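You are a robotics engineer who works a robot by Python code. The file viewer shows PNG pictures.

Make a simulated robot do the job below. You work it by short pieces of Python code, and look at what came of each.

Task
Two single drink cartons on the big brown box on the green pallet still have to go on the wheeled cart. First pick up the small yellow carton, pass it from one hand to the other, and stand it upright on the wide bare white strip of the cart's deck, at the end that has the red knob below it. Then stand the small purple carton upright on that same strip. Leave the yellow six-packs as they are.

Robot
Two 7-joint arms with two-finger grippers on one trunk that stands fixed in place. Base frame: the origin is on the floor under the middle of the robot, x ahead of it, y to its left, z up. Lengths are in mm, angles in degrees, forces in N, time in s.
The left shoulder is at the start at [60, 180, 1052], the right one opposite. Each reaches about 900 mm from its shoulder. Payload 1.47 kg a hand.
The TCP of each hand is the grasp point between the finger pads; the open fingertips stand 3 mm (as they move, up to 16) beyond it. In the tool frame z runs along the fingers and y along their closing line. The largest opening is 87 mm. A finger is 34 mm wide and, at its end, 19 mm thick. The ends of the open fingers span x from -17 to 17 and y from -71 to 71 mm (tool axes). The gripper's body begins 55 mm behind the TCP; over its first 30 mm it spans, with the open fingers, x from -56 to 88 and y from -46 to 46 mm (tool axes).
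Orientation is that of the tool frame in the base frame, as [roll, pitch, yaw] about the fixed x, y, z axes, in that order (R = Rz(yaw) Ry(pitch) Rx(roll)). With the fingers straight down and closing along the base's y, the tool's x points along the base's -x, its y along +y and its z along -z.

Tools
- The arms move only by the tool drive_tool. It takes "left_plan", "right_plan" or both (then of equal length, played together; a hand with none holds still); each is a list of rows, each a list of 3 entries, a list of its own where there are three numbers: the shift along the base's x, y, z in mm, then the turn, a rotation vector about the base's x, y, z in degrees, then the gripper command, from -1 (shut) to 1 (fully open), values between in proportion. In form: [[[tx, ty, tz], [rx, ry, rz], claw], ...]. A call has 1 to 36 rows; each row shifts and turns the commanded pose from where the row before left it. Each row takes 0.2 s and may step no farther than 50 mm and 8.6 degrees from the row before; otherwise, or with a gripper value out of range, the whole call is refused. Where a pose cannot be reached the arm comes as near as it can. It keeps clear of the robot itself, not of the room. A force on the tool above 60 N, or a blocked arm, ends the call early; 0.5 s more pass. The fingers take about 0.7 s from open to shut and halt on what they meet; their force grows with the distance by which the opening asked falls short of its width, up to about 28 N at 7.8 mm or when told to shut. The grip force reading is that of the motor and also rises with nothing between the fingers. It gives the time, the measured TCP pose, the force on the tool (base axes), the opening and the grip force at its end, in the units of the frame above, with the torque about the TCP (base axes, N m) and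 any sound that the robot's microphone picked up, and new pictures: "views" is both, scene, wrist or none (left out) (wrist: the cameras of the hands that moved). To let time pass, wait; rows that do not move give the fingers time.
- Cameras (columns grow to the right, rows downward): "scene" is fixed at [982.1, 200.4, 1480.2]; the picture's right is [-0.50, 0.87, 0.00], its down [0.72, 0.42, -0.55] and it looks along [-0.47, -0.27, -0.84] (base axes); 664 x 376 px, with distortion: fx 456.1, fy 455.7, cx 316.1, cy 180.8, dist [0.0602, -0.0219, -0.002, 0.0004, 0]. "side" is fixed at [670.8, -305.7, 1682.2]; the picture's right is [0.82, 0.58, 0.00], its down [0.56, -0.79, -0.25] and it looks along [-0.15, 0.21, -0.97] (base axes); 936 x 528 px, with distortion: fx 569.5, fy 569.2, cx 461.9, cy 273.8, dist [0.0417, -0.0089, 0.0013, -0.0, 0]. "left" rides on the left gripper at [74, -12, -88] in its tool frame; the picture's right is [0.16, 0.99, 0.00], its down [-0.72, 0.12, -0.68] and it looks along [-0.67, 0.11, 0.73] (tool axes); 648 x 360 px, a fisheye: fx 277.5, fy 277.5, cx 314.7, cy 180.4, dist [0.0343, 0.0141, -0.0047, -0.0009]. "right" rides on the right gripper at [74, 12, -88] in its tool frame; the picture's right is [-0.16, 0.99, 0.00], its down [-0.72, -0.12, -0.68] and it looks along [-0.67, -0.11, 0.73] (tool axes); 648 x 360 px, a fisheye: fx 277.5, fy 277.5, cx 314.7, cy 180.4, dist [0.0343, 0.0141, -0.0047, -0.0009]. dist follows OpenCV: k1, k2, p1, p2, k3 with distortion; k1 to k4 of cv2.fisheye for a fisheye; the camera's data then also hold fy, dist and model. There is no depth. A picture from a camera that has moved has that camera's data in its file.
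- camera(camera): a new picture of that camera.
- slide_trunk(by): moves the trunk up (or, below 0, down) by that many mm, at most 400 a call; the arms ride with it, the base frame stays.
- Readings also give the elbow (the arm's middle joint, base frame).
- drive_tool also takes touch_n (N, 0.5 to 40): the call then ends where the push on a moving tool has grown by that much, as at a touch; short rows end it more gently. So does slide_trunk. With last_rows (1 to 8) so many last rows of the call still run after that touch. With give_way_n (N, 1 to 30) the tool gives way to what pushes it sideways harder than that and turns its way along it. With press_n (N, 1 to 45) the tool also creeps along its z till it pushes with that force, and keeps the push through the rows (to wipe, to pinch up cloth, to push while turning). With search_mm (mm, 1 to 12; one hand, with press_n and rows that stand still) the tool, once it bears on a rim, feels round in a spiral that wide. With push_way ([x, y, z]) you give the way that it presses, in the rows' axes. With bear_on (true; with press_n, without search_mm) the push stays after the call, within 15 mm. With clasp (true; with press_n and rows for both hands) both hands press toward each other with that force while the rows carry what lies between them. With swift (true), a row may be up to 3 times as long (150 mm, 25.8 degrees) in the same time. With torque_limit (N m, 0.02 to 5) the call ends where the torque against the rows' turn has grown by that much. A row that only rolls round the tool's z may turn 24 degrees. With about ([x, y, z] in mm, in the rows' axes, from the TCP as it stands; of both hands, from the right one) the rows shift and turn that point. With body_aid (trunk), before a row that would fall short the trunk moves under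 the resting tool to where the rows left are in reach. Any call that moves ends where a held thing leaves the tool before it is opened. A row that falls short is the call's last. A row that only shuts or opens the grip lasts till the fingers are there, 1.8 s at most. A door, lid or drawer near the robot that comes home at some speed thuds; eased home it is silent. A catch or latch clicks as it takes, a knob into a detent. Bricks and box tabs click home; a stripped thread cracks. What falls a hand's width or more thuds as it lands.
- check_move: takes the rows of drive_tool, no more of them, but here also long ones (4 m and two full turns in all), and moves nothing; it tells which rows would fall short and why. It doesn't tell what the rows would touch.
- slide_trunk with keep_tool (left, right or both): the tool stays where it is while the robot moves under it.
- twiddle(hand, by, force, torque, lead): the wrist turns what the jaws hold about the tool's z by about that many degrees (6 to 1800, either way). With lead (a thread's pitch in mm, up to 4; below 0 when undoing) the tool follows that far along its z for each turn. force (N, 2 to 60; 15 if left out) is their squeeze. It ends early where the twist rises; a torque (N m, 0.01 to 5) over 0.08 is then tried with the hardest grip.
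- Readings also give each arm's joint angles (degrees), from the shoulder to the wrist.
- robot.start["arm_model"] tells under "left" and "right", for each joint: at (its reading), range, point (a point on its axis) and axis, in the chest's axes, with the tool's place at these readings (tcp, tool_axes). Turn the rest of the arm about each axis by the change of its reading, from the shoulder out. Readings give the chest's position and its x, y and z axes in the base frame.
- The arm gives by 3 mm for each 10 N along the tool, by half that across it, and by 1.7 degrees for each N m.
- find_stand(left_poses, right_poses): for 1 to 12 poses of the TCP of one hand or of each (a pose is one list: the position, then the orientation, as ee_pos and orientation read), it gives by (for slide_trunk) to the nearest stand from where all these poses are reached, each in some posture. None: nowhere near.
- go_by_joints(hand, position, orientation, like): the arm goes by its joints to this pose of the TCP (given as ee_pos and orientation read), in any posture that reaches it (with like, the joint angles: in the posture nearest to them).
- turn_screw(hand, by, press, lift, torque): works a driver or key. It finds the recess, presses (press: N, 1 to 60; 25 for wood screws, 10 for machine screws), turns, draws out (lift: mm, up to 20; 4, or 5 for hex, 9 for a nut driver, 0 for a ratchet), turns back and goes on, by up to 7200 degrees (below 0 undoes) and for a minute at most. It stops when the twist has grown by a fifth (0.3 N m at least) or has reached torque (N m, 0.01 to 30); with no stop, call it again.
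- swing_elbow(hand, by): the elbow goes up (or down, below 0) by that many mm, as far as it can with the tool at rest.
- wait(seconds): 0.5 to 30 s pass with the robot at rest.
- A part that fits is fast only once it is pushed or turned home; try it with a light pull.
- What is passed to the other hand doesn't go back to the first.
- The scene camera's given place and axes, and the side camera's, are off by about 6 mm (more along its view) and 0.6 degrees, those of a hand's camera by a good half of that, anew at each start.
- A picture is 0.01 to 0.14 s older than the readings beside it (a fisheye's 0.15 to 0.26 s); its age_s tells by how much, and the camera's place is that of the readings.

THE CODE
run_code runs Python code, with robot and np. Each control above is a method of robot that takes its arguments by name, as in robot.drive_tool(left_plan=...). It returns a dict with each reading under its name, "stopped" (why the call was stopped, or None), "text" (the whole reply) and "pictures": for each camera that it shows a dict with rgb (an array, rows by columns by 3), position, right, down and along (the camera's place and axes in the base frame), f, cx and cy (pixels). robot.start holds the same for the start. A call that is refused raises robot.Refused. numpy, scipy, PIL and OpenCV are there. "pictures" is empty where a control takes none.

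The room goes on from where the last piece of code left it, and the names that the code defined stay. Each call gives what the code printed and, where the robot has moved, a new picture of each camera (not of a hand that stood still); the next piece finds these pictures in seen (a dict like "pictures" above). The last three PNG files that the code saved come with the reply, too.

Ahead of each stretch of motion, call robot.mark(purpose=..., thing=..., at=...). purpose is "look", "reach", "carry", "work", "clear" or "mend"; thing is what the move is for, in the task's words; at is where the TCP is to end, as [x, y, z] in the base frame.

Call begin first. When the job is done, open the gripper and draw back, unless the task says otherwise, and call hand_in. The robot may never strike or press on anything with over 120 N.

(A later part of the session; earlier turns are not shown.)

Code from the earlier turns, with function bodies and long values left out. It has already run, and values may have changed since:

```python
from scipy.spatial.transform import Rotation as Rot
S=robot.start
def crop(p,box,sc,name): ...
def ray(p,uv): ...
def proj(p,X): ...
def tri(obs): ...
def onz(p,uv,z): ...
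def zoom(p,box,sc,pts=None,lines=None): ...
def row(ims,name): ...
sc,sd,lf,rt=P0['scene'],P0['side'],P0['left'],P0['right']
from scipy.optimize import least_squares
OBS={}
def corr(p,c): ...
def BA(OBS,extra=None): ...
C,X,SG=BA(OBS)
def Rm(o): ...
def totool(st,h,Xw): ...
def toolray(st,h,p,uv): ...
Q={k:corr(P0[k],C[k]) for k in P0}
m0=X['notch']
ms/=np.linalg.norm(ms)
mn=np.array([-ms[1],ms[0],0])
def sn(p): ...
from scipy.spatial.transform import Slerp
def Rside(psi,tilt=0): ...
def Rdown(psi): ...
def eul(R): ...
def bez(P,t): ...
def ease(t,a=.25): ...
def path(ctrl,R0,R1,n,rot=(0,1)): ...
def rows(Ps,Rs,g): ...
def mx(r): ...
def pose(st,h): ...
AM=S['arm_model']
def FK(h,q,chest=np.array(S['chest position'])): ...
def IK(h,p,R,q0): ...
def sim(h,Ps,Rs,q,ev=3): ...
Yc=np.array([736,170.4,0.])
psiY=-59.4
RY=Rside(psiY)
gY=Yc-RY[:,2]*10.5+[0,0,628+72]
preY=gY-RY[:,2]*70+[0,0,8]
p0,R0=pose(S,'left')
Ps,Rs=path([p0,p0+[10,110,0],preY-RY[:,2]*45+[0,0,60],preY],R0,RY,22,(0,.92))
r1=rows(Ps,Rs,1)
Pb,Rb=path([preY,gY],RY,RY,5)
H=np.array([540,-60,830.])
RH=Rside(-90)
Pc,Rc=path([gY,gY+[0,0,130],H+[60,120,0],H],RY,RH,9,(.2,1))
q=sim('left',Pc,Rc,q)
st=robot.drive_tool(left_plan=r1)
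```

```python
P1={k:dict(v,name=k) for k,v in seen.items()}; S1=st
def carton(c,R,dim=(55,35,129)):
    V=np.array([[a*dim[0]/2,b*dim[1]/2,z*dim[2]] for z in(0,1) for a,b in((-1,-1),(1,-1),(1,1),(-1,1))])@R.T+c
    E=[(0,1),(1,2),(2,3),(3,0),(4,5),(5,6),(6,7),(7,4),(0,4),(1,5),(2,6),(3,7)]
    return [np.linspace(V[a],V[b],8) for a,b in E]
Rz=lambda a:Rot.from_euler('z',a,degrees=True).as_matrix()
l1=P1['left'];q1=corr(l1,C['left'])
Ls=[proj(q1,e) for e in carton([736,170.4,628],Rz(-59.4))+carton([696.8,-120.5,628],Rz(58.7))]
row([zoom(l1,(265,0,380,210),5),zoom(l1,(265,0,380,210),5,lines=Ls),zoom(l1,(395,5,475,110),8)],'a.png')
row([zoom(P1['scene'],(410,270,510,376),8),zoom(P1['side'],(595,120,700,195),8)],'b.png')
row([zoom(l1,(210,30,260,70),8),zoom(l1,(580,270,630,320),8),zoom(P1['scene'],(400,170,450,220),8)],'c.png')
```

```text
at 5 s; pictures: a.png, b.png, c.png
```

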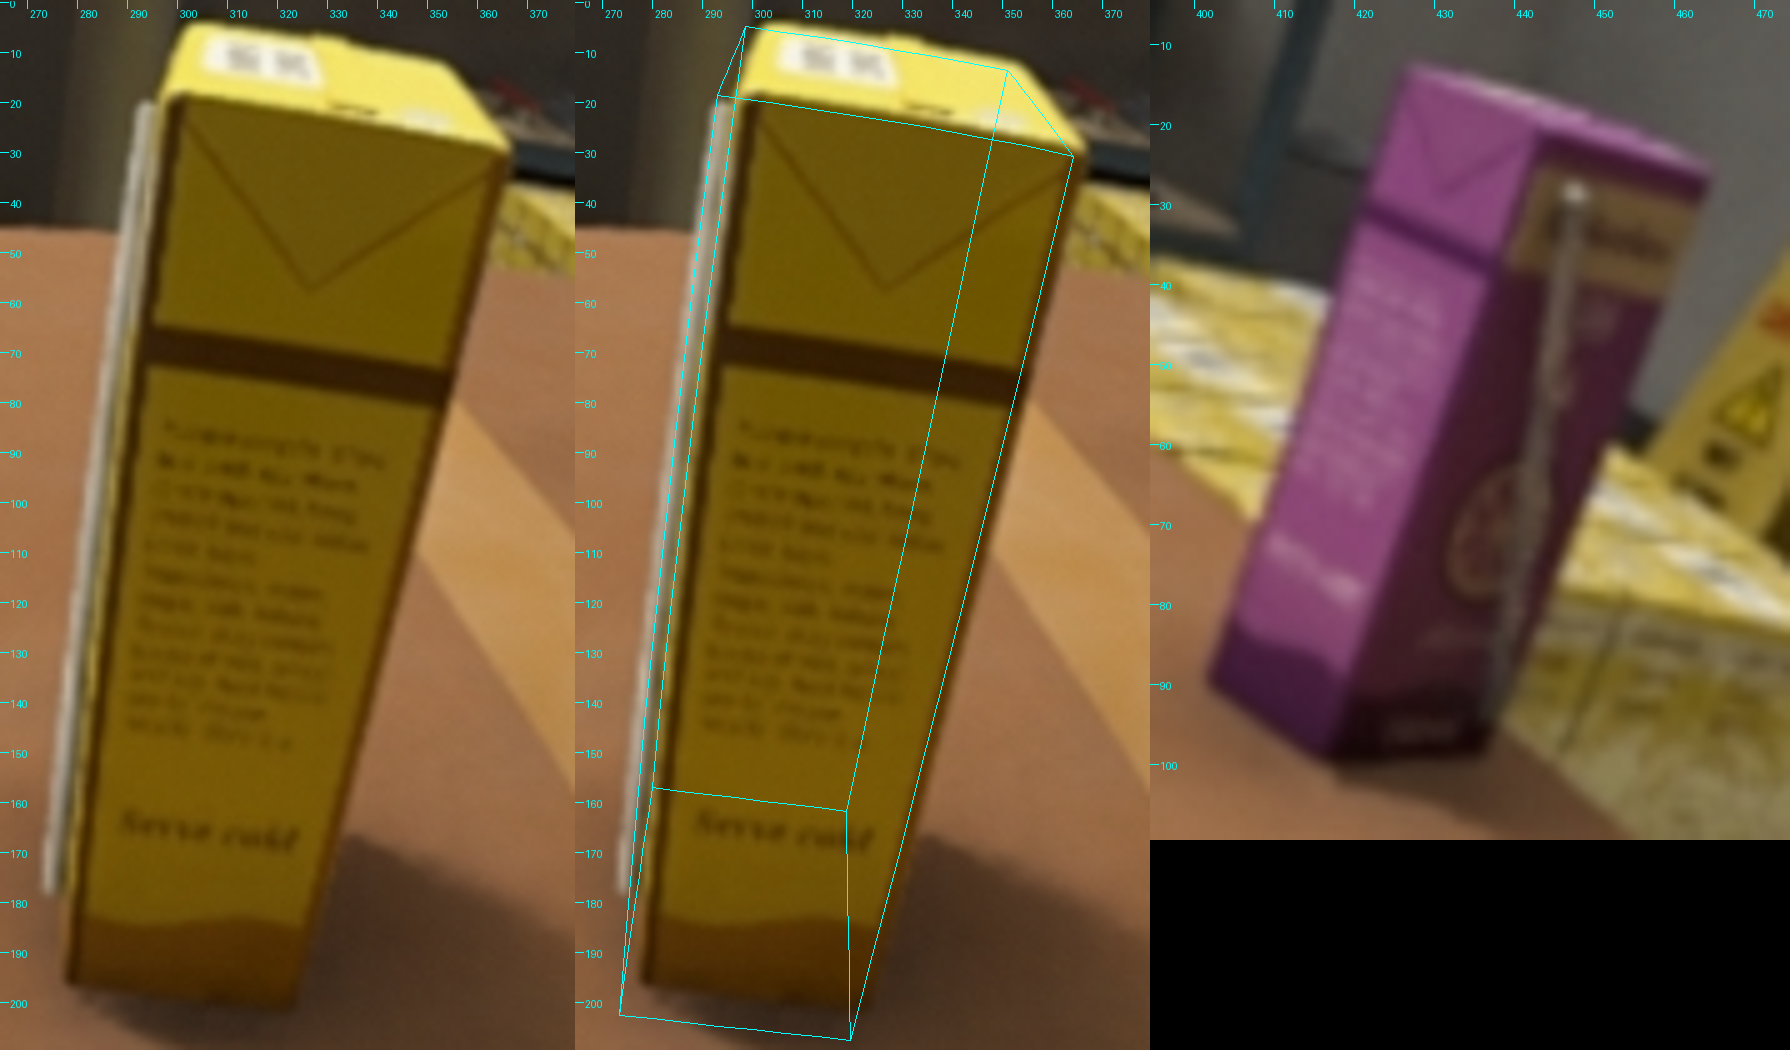

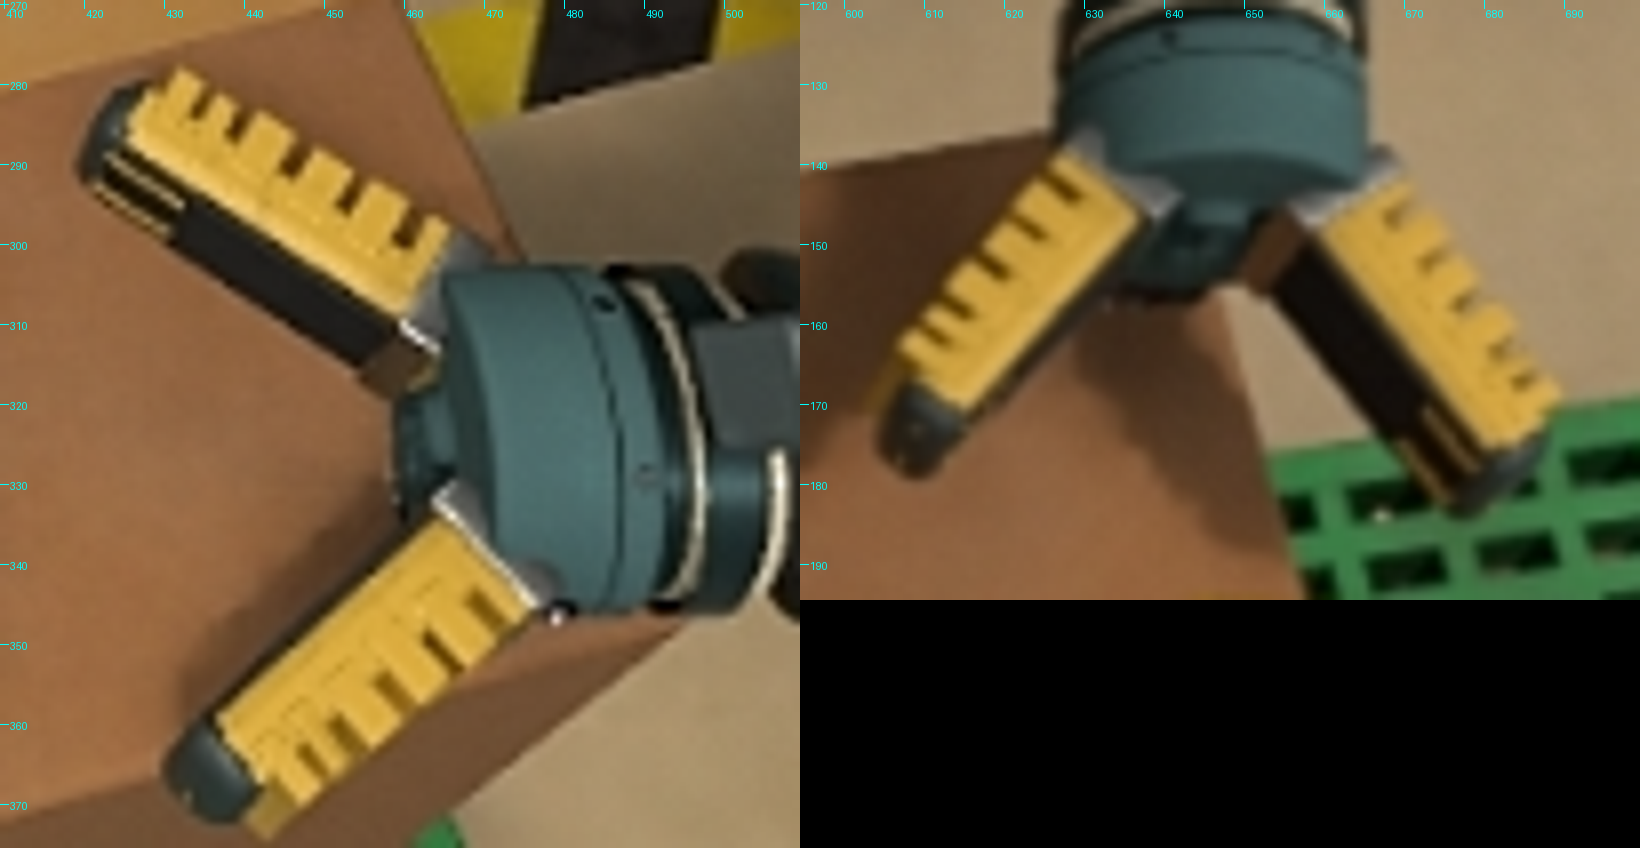

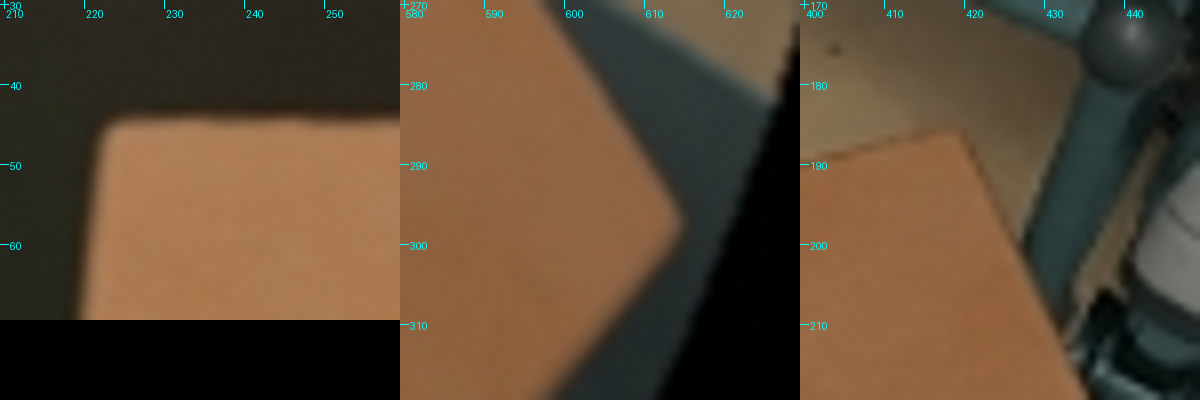

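```python
OBS['YA'].append((l1,(367.5,29.7)));OBS['YB'].append((l1,(297,17.3)));OBS['YC'].append((l1,(301.3,3.5)));OBS['YD'].append((l1,(353.7,12)))
OBS['YA0'].append((l1,(323.7,202)))
OBS['YB0']=[(l1,(277,197)),(sc,(389.5,347))]
OBS['PC'].append((l1,(426,12)));OBS['PD'].append((l1,(443,20)));OBS['PA'].append((l1,(465,25.5)));OBS['PD0'].append((l1,(417,100.5)));OBS['PA0'].append((l1,(437,98.7)))
OBS['PC0']=[(l1,(401,90)),(sc,(252,261.5))]
OBS['boxc3']=[(l1,(222.3,44.2)),(sd,(722,426))]
OBS['boxc4']=[(l1,(615.5,297.7)),(sd,(467,160)),(sc,(419.3,185))]
def ex(C,X):
    return [X[k][2]-X['t3'][2] for k in('YA0','YB0','PC0','boxc3','boxc4')]
C,X,SG=BA(OBS,ex)
def rep():
    for c in C: print(c,C[c].round(2))
    for k in X: print(k,X[k].round(1),SG[k].round(1))
    for n in 'YP':
        a,b,c,d=[X[n+k] for k in 'ABCD']
        L=(d-a+c-b)/2;W=(b-a+c-d)/2
        print(n,((a+b+c+d)/4).round(1),np.linalg.norm(L),np.linalg.norm(W),np.degrees(np.arctan2(L[1],L[0])),np.degrees(np.arctan2(W[1],W[0])))
rep()
```

```text
cost 25.437234267311503 262
scene [ 0.24 -7.72 -1.9   0.26 -0.62  0.12]
side [-1.17  1.31  0.66 -0.3  -0.   -0.45]
left [-0.37 -0.31 -0.19 -0.04 -0.09  0.1 ]
right [ 0.38  1.28  1.75  0.04 -0.19  0.2 ]
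YA [706.8 183.8 757.8] [1.6 1.  1.6]
YB [737.  201.7 757.8] [1.6 1.  1.6]
YC [765.5 154.2 758.1] [1.7 1.1 1.6]
YD [734.9 136.8 758.4] [1.6 1.  1.6]
Ydot [717.3 183.2 758.7] [1.7 1.  1.7]
YD0 [733.8 138.2 631. ] [1.8 1.2 2. ]
YC0 [764.3 155.7 630.9] [1.9 1.3 2. ]
PA [ 667.6 -135.3  758. ] [1.6 1.4 1.6]
PB [ 696.7 -153.1  758.1] [1.7 1.5 1.7]
PC [ 725.  -107.1  758.2] [1.7 1.4 1.6]
PD [695.9 -88.8 757.5] [1.7 1.4 1.6]
Pdot [ 676.7 -135.   758.2] [1.6 1.4 1.6]
PA0 [ 667.8 -133.7  631.6] [1.7 1.7 1.9]
PD0 [694.6 -90.3 630.9] [1.8 1.7 1.8]
YA0 [707.1 182.8 631.3] [1.7 1.2 1.9]
s1 [ 288.2 -661.9  449.1] [2.9 3.6 3.1]
s3 [ 567.5 -403.4  449.1] [2.1 2.4 3. ]
s4 [ 703.2 -281.1  449.1] [2.1 2.2 3. ]
ring [ 513.3 -489.7  449.1] [2.3 2.9 3.1]
tip [ 417.  -704.8  449. ] [2.6 3.8 3.3]
notch [ 458.8 -670.5  449. ] [2.5 3.6 3.3]
matc [ 760.9 -401.8  448.7] [2.1 2.6 3. ]
packtop [ 764.1 -425.2  577.9] [2.1 2.5 2.3]
packtop2 [ 526.9 -659.1  578.3] [2.4 3.5 2.6]
boxc [ 796.3 -296.8  630.3] [2.1 2.2 2. ]
t1 [ 905.9 -189.   630.8] [2.  1.9 2. ]
t2 [ 941.6 -153.1  630.6] [2.1 1.8 2. ]
t3 [494.3 220.5 630.5] [2.1 1.6 1.8]
t4 [529.7 256.2 630.7] [2.  1.6 2. ]
boxc2 [638.6 363.9 630. ] [2.  1.6 2.1]
YB0 [737.4 200.5 630.8] [1.7 1.2 1.9]
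PC0 [ 724.9 -108.   630.4] [1.8 1.9 1.9]
boxc3 [1050.1  -44.   629.8] [2.5 1.7 1.9]
boxc4 [386.6 111.4 629.7] [2.1 1.5 1.9]
Y [736.1 169.1 758. ] 55.113548923174534 35.13901913962256 -59.18308942227569 30.127354203622886
P [ 696.3 -121.1  757.9] 54.27447617309169 34.25443480451772 58.53018815069734 -31.804622328487973
at 5 s; pictures: none, as the robot has not moved
```

```python
Yc=np.array([736,168.8,0.]);gY=Yc-RY[:,2]*10+[0,0,701.5]
p,R=pose(st,'left')
Pb,Rb=path([p,gY-RY[:,2]*30,gY],R,RY,7)
r=rows(Pb,Rb,[1,1,.9,.8,.7,.6,.5])+[[[0,0,0],[0,0,0],g] for g in(.1,-1,-1)]
robot.mark(purpose='reach',thing='small yellow carton',at=gY.round(1).tolist())
st=robot.drive_tool(left_plan=r)
print(st['text'])
```

```text
t: 8.0
left_ee_pos: [731.0, 177.7, 703.1]
left_orientation: [-153.8, -89.8, -85.9]
left_contact_force: [-1.2, -0.1, 3.0]
left_mean force: [-0.48, 0.12, 1.34]
left_moment: [-0.04, -0.02, -0.01]
left_finger_gap: 29.5
left_finger_force: 30.7
left_joint angles: [32.1, 98.5, 22.6, 33.3, 56.2, 67.3, 44.2]
left_elbow: [369.1, 312.9, 906.2]
right_ee_pos: [487.6, -427.1, 859.5]
right_orientation: [-179.9, -0.1, -179.9]
right_contact_force: [0.3, 0.1, -0.1]
right_mean force: [0.26, 0.02, -0.06]
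right_moment: [-0.02, -0.01, 0.01]
right_finger_gap: 86.8
right_finger_force: 0.1
right_joint angles: [21.2, 31.4, -9.6, 103.1, -20.6, 37.7, -13.5]
right_elbow: [265.3, -360.7, 1295.4]
left joints allow a turn about the tool's z of: [220.0, -130.0]
trunk travel left (down, up): [-52.0, 178.0]
chest position: [29.4, -0.3, 1051.3]
chest axes: [[1.0, 0.0, 0.0003], [0.0, 1.0, 0.0], [-0.0003, 0.0, 1.0]]
at 8 s; pictures: scene, left, side
```

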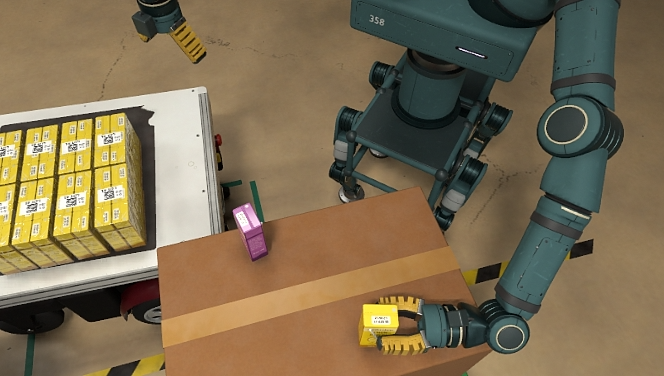

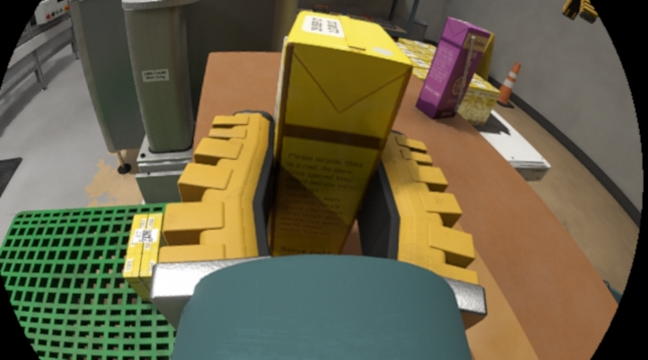

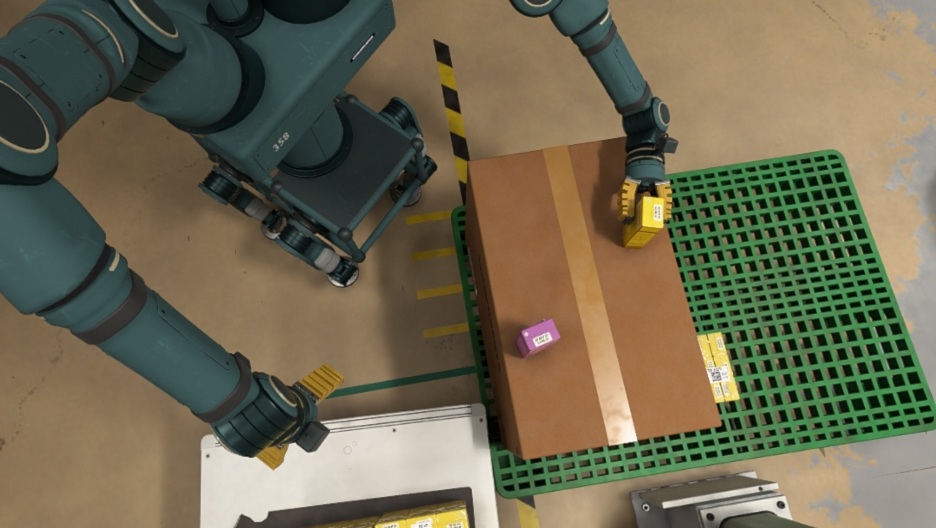

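```python
P2={k:dict(v,name=k) for k,v in seen.items()}; S2=st
H=np.array([570,10,772.]);RH=Rside(-90)
p,R=pose(st,'left')
Pl,Rl=path([p,p+[0,0,85],H+[70,80,10],H],R,RH,13,(.2,1))
rl=rows(Pl,Rl,-1)+[[[0,0,0],[0,0,0],-1]]*3
gR=H+RH[:,2]*10+[0,0,40];RR=Rdown(-90);preR=gR+[0,0,45]
p,R=pose(st,'right')
Pr,Rr=path([p,p+[30,170,40],preR+[0,-50,55],preR],R,RR,16,(0,.9))
rr=rows(Pr,Rr,1);print(mx(rl),mx(rr))
sim('left',Pl,Rl,st['left_joint angles']);q=sim('right',Pr,Rr,st['right_joint angles'])
m0=X['notch'].copy();ms=(X['matc']-X['notch']);ms[2]=0;ms/=np.linalg.norm(ms);mn=np.array([-ms[1],ms[0],0])
dY=m0+ms*45+mn*68+[0,0,113]; RD=Rdown(-138.3);print(dY)
Pd,Rd=path([preR,preR+[0,-200,0],dY+[0,0,300],dY],RR,RD,12)
sim('right',Pd,Rd,q)
print(robot.check_move(left_plan=rl+[[[0,0,0],[0,0,0],1]]*12,right_plan=rr+rows(Pd,Rd,-1))['text'])
```

```text
(np.float64(27.8), np.float64(3.43)) (np.float64(37.1), np.float64(7.35))
0 [731. 178. 703.] [32. 98. 23. 34. 56. 67. 44.] 0.0 elb [368. 318. 911.] wr [634. 344. 704.]
3 [723. 170. 739.] [35. 89. 24. 50. 58. 61. 39.] 0.0 elb [369. 352. 958.] wr [627. 337. 740.]
6 [672. 119. 774.] [35. 81. 25. 69. 57. 59. 34.] 0.0 elb [ 367.  373. 1006.] wr [602. 298. 775.]
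9 [614.  59. 777.] [33. 79. 25. 79. 53. 59. 30.] 0.0 elb [ 373.  365. 1020.] wr [577. 248. 777.]
12 [573.  13. 772.] [29. 80. 23. 81. 49. 61. 31.] 0.0 elb [ 385.  343. 1021.] wr [569. 206. 772.]
13 [570.  10. 772.] [29. 80. 23. 81. 48. 62. 31.] 0.0 elb [ 387.  341. 1020.] wr [570. 202. 772.]
0 [ 488. -427.  860.] [ 21.  31. -10. 103. -21.  38. -13.] 0.0 elb [ 264. -360. 1296.] wr [ 488. -427. 1052.]
3 [ 495. -387.  868.] [ 18.  30.  -7. 106. -25.  38. -19.] 0.0 elb [ 264. -349. 1304.] wr [ 495. -387. 1061.]
6 [ 516. -284.  885.] [ 10.  31.  -2. 109. -30.  40. -24.] 0.0 elb [ 276. -316. 1314.] wr [ 516. -283. 1078.]
9 [ 539. -175.  894.] [  1.  36.   4. 106. -34.  44. -30.] 0.0 elb [ 304. -276. 1307.] wr [ 539. -175. 1086.]
12 [561. -66. 887.] [ -6.  45.  10.  98. -37.  48. -39.] 0.0 elb [ 342. -227. 1280.] wr [ 561.  -66. 1079.]
15 [570.  -3. 860.] [-10.  53.  12.  92. -39.  49. -43.] 0.0 elb [ 367. -188. 1250.] wr [ 570.   -3. 1053.]
16 [570.   0. 857.] [-10.  54.  12.  92. -39.  49. -42.] 0.0 elb [ 368. -185. 1248.] wr [ 570.    0. 1049.]
[ 447.18868606 -589.7413267   561.99161843]
0 [570.   0. 857.] [-10.  54.  12.  92. -39.  49. -42.] 0.0 elb [ 368. -185. 1248.] wr [ 570.    0. 1049.]
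3 [ 559. -125.  856.] [  0.  45.   8. 101. -39.  44. -44.] 0.0 elb [ 342. -256. 1271.] wr [ 559. -125. 1048.]
6 [ 509. -369.  822.] [ 26.  37.   4. 104. -37.  36. -59.] 0.0 elb [ 284. -371. 1268.] wr [ 509. -369. 1015.]
9 [ 456. -563.  683.] [ 49.  54.   4.  82. -32.  33. -73.] 0.0 elb [ 269. -467. 1141.] wr [ 456. -563.  876.]
12 [ 447. -590.  562.] [ 53.  73.   3.  63. -29.  32. -71.] 0.0 elb [ 277. -473. 1022.] wr [ 447. -590.  754.]
every row is in reach
at 8 s; pictures: scene, side
```

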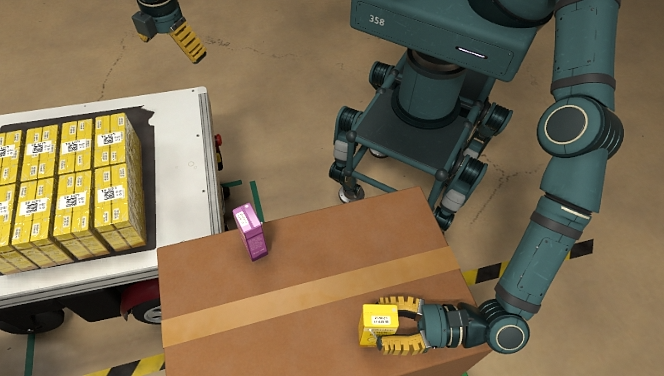

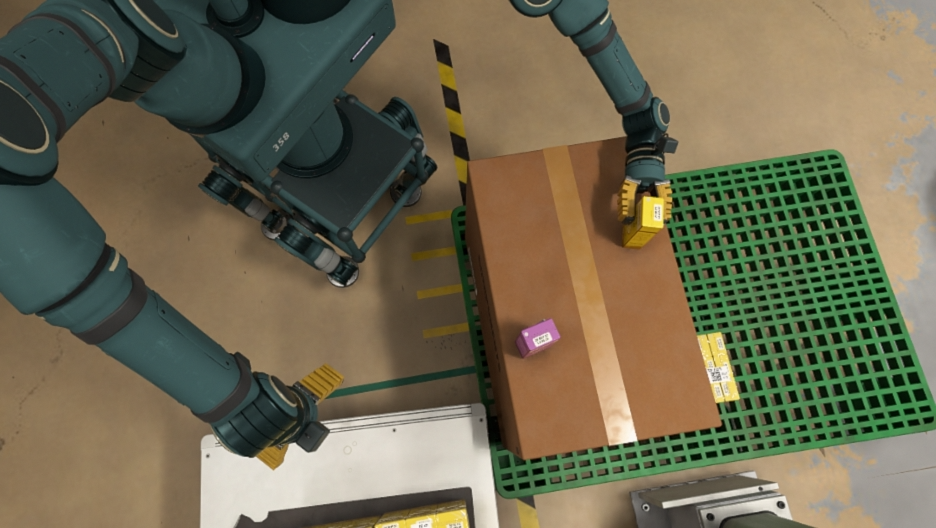

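```python
robot.mark(purpose='carry',thing='small yellow carton',at=H.tolist())
st=robot.drive_tool(left_plan=rl,right_plan=rr)
print(st['text'])
```

```text
t: 11.5
left_ee_pos: [568.7, 10.2, 771.6]
left_orientation: [125.7, -89.9, -35.8]
left_contact_force: [0.6, 0.6, -2.7]
left_moment: [0.03, -0.03, 0.01]
left_finger_gap: 30.2
left_finger_force: 30.0
left_joint angles: [28.6, 80.7, 22.9, 80.6, 48.2, 61.5, 31.2]
left_elbow: [386.8, 340.5, 1021.3]
right_ee_pos: [570.8, -1.5, 856.8]
right_orientation: [179.8, 0.0, -90.1]
right_contact_force: [-0.4, 0.9, -0.5]
right_moment: [0.02, 0.0, 0.01]
right_finger_gap: 86.8
right_finger_force: 0.1
right_joint angles: [-10.2, 53.7, 11.4, 91.8, -38.8, 49.0, -42.8]
right_elbow: [369.6, -183.4, 1249.4]
left joints allow a turn about the tool's z of: [260.0, -150.0]
right joints allow a turn about the tool's z of: [280.0, -140.0]
trunk travel left (down, up): [-52.0, 178.0]
chest position: [29.9, -0.4, 1051.3]
chest axes: [[1.0, 0.0, -0.0002], [0.0, 1.0, 0.0001], [0.0002, -0.0001, 1.0]]
at 12 s; pictures: scene, right, left, side
```

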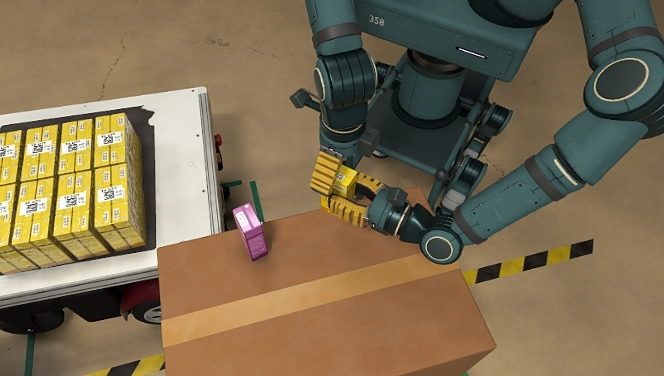

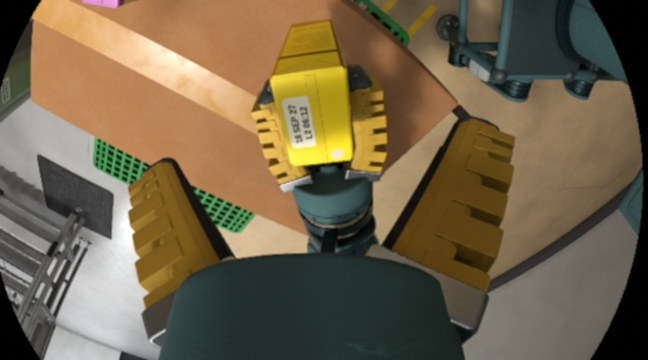

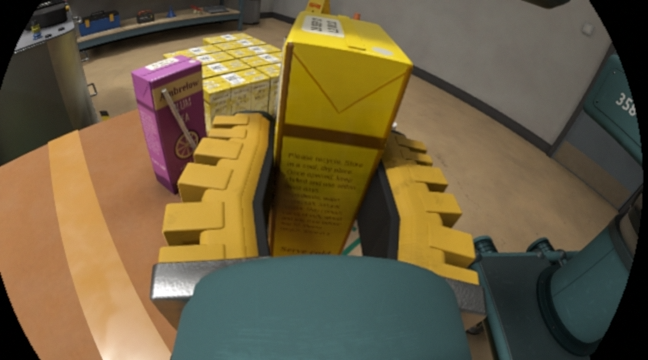

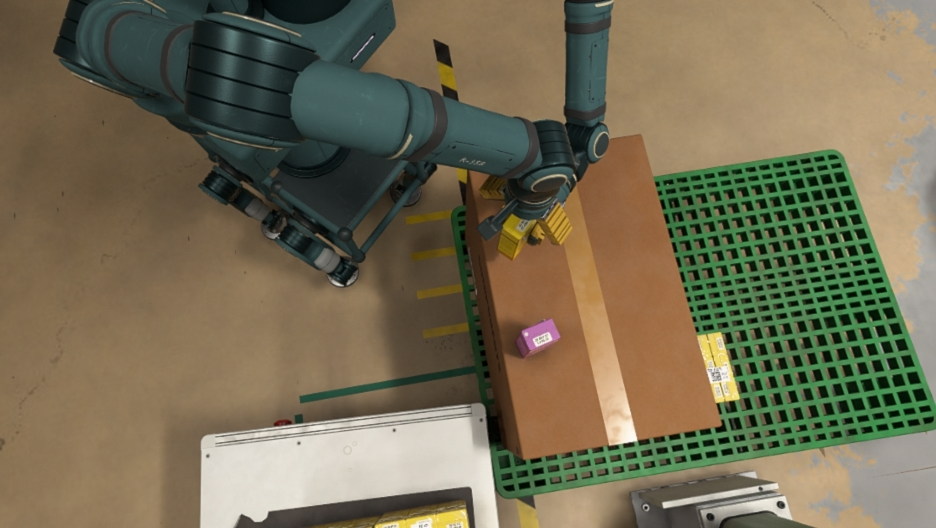

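```python
P3={k:dict(v,name=k) for k,v in seen.items()}; S3=st
p,R=pose(st,'left')
cb=p+R[:,2]*10+[0,0,-72.5]
ims=[]
for k,box,s in(('right',(255,10,385,180),6),('left',(262,0,422,170),6)):
    q=corr(P3[k],C[k]);ims.append(zoom(P3[k],box,s,lines=[proj(q,e) for e in carton(cb,Rz(-90),(55,35,127.5))]))
row(ims,'a.png')
kn,e=tri([(corr(sc,C['scene']),(218,139)),(corr(sd,C['side']),(283,423))]);print(kn,e,sn(kn))
zoom(P3['side'],(190,390,510,528),5).save('b.png')
```

```text
[ 347.2 -543.8  344.3] [0.4, 0.4] [  0.8 168.8 344.3]
at 12 s; pictures: a.png, b.png
```

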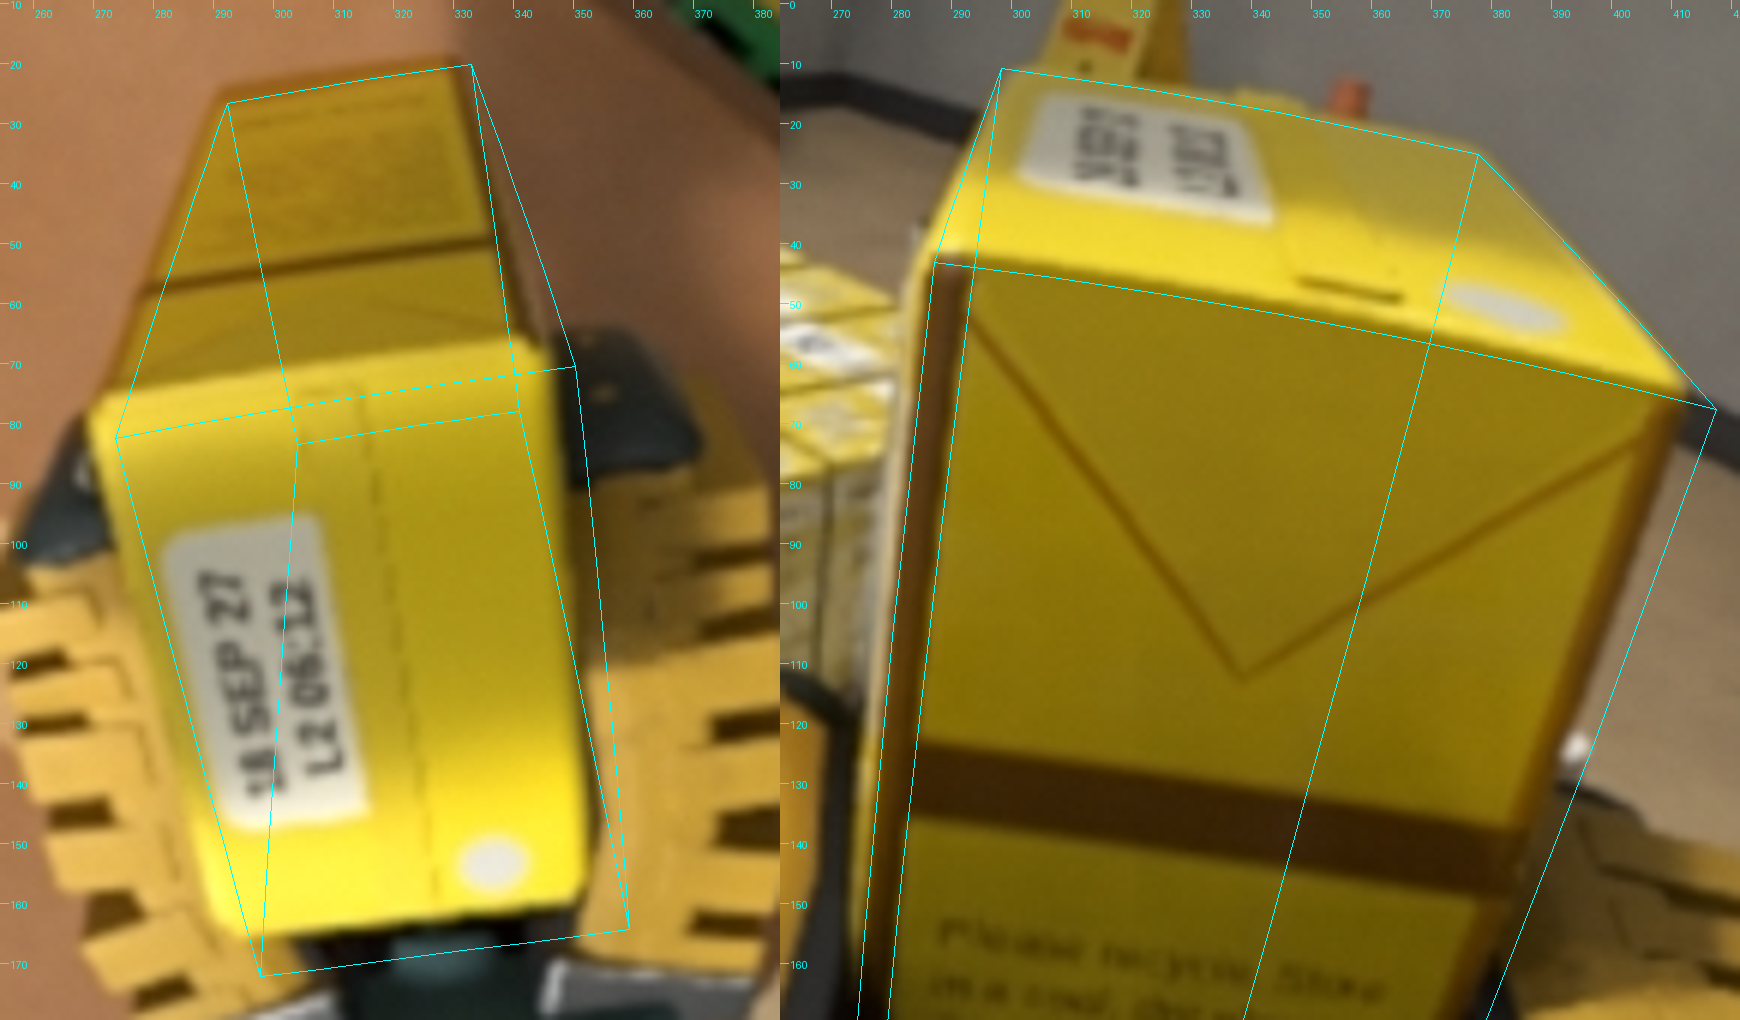

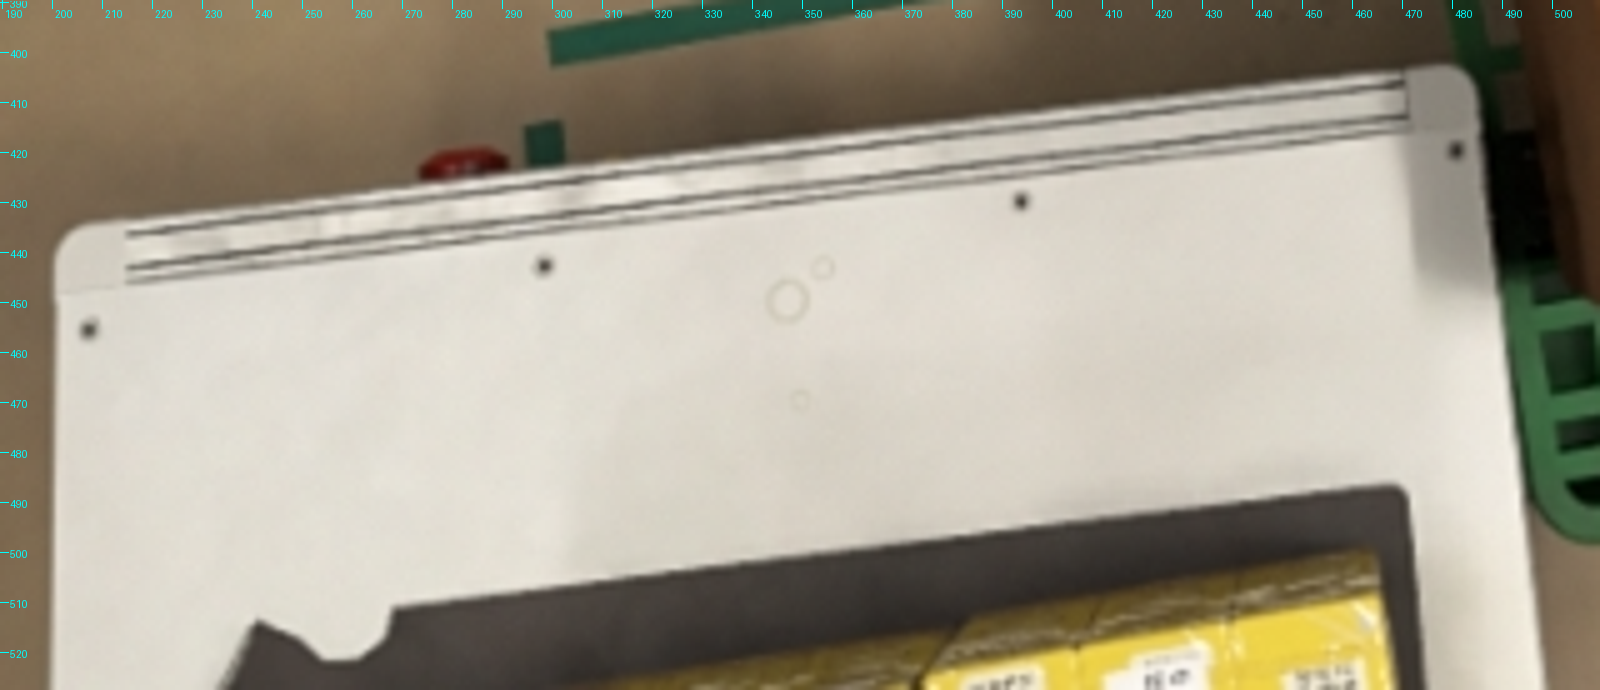

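```python
r3,l3=P3['right'],P3['left']
OBS.update({'Hdot':[(r3,(336.7,153.2)),(l3,(382.5,50.8))],'HA':[(r3,(353.5,160)),(l3,(414,64.5))],'HB':[(r3,(289.5,167)),(l3,(284,40.5))],
'HC':[(r3,(267.5,75.5)),(l3,(298,10.5))],'HD':[(r3,(346.5,64.5)),(l3,(378,24))],'s2':[(sc,(197.3,135)),(sd,(298.4,442.6))]})
OBS['boxc4'].append((r3,(458.5,104.5)))
C,X,SG=BA(OBS,ex)
for c in C: print(c,C[c].round(2))
for k in X:
    if k[0] in 'HPs': print(k,X[k].round(1),SG[k].round(1))
for n in 'HP':
    a,b,c,d=[X[n+k] for k in 'ABCD'];L=(d-a+c-b)/2;W=(b-a+c-d)/2
    print(n,((a+b+c+d)/4).round(1),np.linalg.norm(L),np.linalg.norm(W),np.degrees(np.arctan2(L[1],L[0])),np.degrees(np.arctan2(W[1],W[0])))
```

```text
cost 32.43556327184011 288
scene [ 0.26 -6.52  2.56  0.21 -0.63  0.13]
side [-0.26  1.37  6.86 -0.32  0.06 -0.45]
left [-0.84 -0.61  2.18 -0.02 -0.06  0.1 ]
right [ 2.21  1.29  4.72  0.05 -0.05  0.2 ]
PA [ 668.5 -134.2  757. ] [0.9 1.1 1.4]
PB [ 697.4 -151.9  757.2] [1.  1.2 1.4]
PC [ 725.6 -106.1  757.3] [1.  1.1 1.3]
PD [696.6 -87.9 756.5] [1.1 1.1 1.3]
Pdot [ 677.5 -133.9  757.3] [1.  1.1 1.4]
PA0 [ 668.7 -132.6  631.3] [1.1 1.3 1.6]
PD0 [695.3 -89.4 630.5] [1.2 1.3 1.5]
s1 [ 291.4 -657.7  449.5] [2.2 2.3 3. ]
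s3 [ 569.1 -400.8  449.5] [1.3 1.5 2.8]
s4 [ 704.  -279.   449.5] [1.5 1.5 2.9]
PC0 [ 725.5 -107.   630.2] [1.2 1.6 1.5]
Hdot [560.4  19.2 825.9] [1.  1.  0.9]
HA [552.5  25.3 825.7] [1.  0.9 0.9]
HB [587.4  24.5 825.4] [0.8 1.1 0.9]
HC [586.4 -29.3 825.3] [0.8 1.1 0.9]
HD [551.3 -28.7 825.9] [1.  1.  0.9]
s2 [ 425.9 -533.1  450. ] [2.1 2.4 5. ]
H [569.4  -2.1 825.6] 53.883443855178605 35.01698775506737 -91.17851497225273 -1.0743752782120255
P [ 697. -120.  757.] 53.998293216793265 34.067590313865615 58.54583915439604 -31.78964257694225
at 12 s; pictures: none, as the robot has not moved
```

```python
gR=np.array([569.4,-2.3,811.]);RR=Rdown(-91)
p,R=pose(st,'right')
Pb,Rb=path([p,gR],R,RR,5)
r=rows(Pb,Rb,[1,.9,.75,.6,.5])+[[[0,0,0],[0,0,0],g] for g in(.1,-1,-1)]
robot.mark(purpose='reach',thing='small yellow carton',at=gR.round(1).tolist())
st=robot.drive_tool(right_plan=r)
print(st['text'])
```

```text
t: 14.2
left_ee_pos: [569.3, 8.7, 770.1]
left_orientation: [-126.1, -89.8, -144.2]
left_contact_force: [-1.9, -0.4, -4.7]
left_mean force: [-1.19, -0.57, -4.04]
left_moment: [0.08, -0.18, -0.07]
left_finger_gap: 30.2
left_finger_force: 30.4
left_joint angles: [28.6, 80.7, 22.9, 80.6, 48.1, 61.5, 31.0]
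left_elbow: [386.8, 340.5, 1021.3]
right_ee_pos: [568.7, -1.4, 812.7]
right_orientation: [-180.0, 0.2, -91.3]
right_contact_force: [2.5, 1.3, 1.7]
right_mean force: [1.27, 0.69, 1.23]
right_moment: [0.04, 0.06, 0.04]
right_finger_gap: 30.3
right_finger_force: 29.6
right_joint angles: [-10.0, 57.9, 9.2, 92.0, -40.6, 44.0, -40.5]
right_elbow: [381.8, -175.9, 1224.1]
right joints allow a turn about the tool's z of: [280.0, -150.0]
trunk travel left (down, up): [-52.0, 178.0]
chest position: [29.8, -0.3, 1051.3]
chest axes: [[1.0, 0.0, -0.0001], [0.0, 1.0, 0.0], [0.0001, 0.0, 1.0]]
at 14 s; pictures: scene, right, left, side
```

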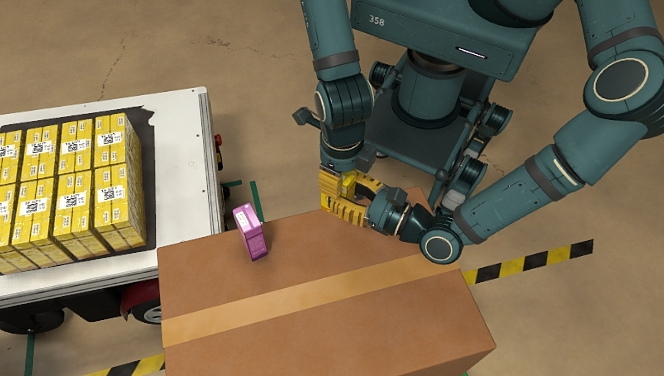

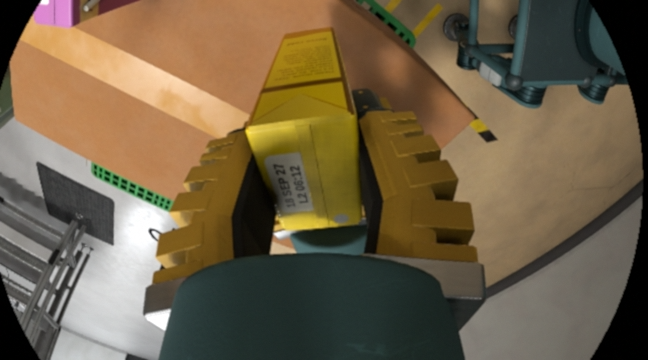

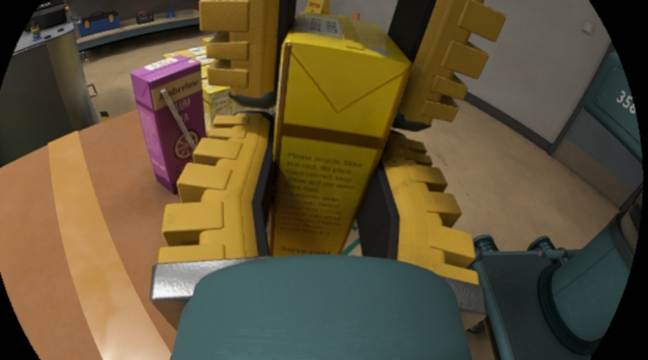

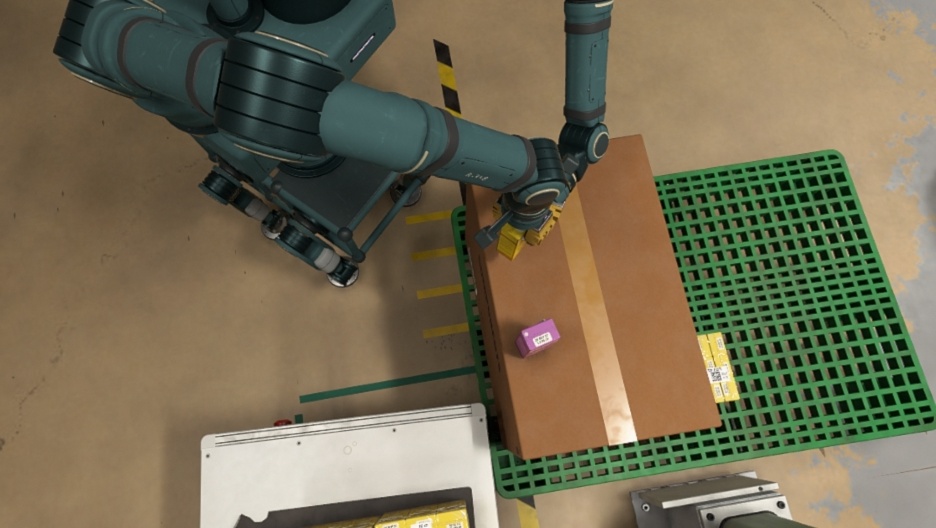

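```python
P4={k:dict(v,name=k) for k,v in seen.items()}; S4=st
p,R=pose(st,'left')
Lend=p+[-15,160,25]
Pb,Rb=path([p,p+[0,80,-3],p+[0,120,0],Lend],R,R,7)
r=[[[0,0,0],[0,0,0],1]]+rows(Pb,Rb,1)
robot.mark(purpose='clear',thing='small yellow carton',at=Lend.round(1).tolist())
st=robot.drive_tool(left_plan=r,views='both')
print(st['text'])
pr=robot.camera(camera='right')['pictures']['right']
row([zoom(P4['right'],(220,10,400,260),4),zoom(pr,(220,10,400,260),4)],'a.png')
```

```text
t: 17.3
left_ee_pos: [552.9, 170.4, 796.1]
left_orientation: [-97.4, -89.8, -172.6]
left_contact_force: [-0.1, -0.6, -0.6]
left_moment: [-0.03, 0.0, -0.04]
left_finger_gap: 87.2
left_finger_force: 0.0
left_joint angles: [39.2, 71.2, 17.7, 79.7, 42.1, 77.0, 34.4]
left_elbow: [341.7, 412.4, 1054.1]
right_ee_pos: [568.8, -2.6, 810.6]
right_orientation: [-179.9, 0.1, -91.3]
right_contact_force: [0.4, 0.1, -0.3]
right_moment: [0.02, 0.01, 0.01]
right_finger_gap: 30.3
right_finger_force: 30.5
right_joint angles: [-10.1, 58.0, 9.0, 92.1, -40.8, 43.7, -40.2]
right_elbow: [381.8, -175.9, 1224.1]
left joints allow a turn about the tool's z of: [260.0, -150.0]
trunk travel left (down, up): [-52.0, 178.0]
chest position: [29.8, -0.3, 1051.3]
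chest axes: [[1.0, 0.0, -0.0001], [0.0, 1.0, 0.0], [0.0001, 0.0, 1.0]]
at 17 s; pictures: scene, left, side, a.png
```

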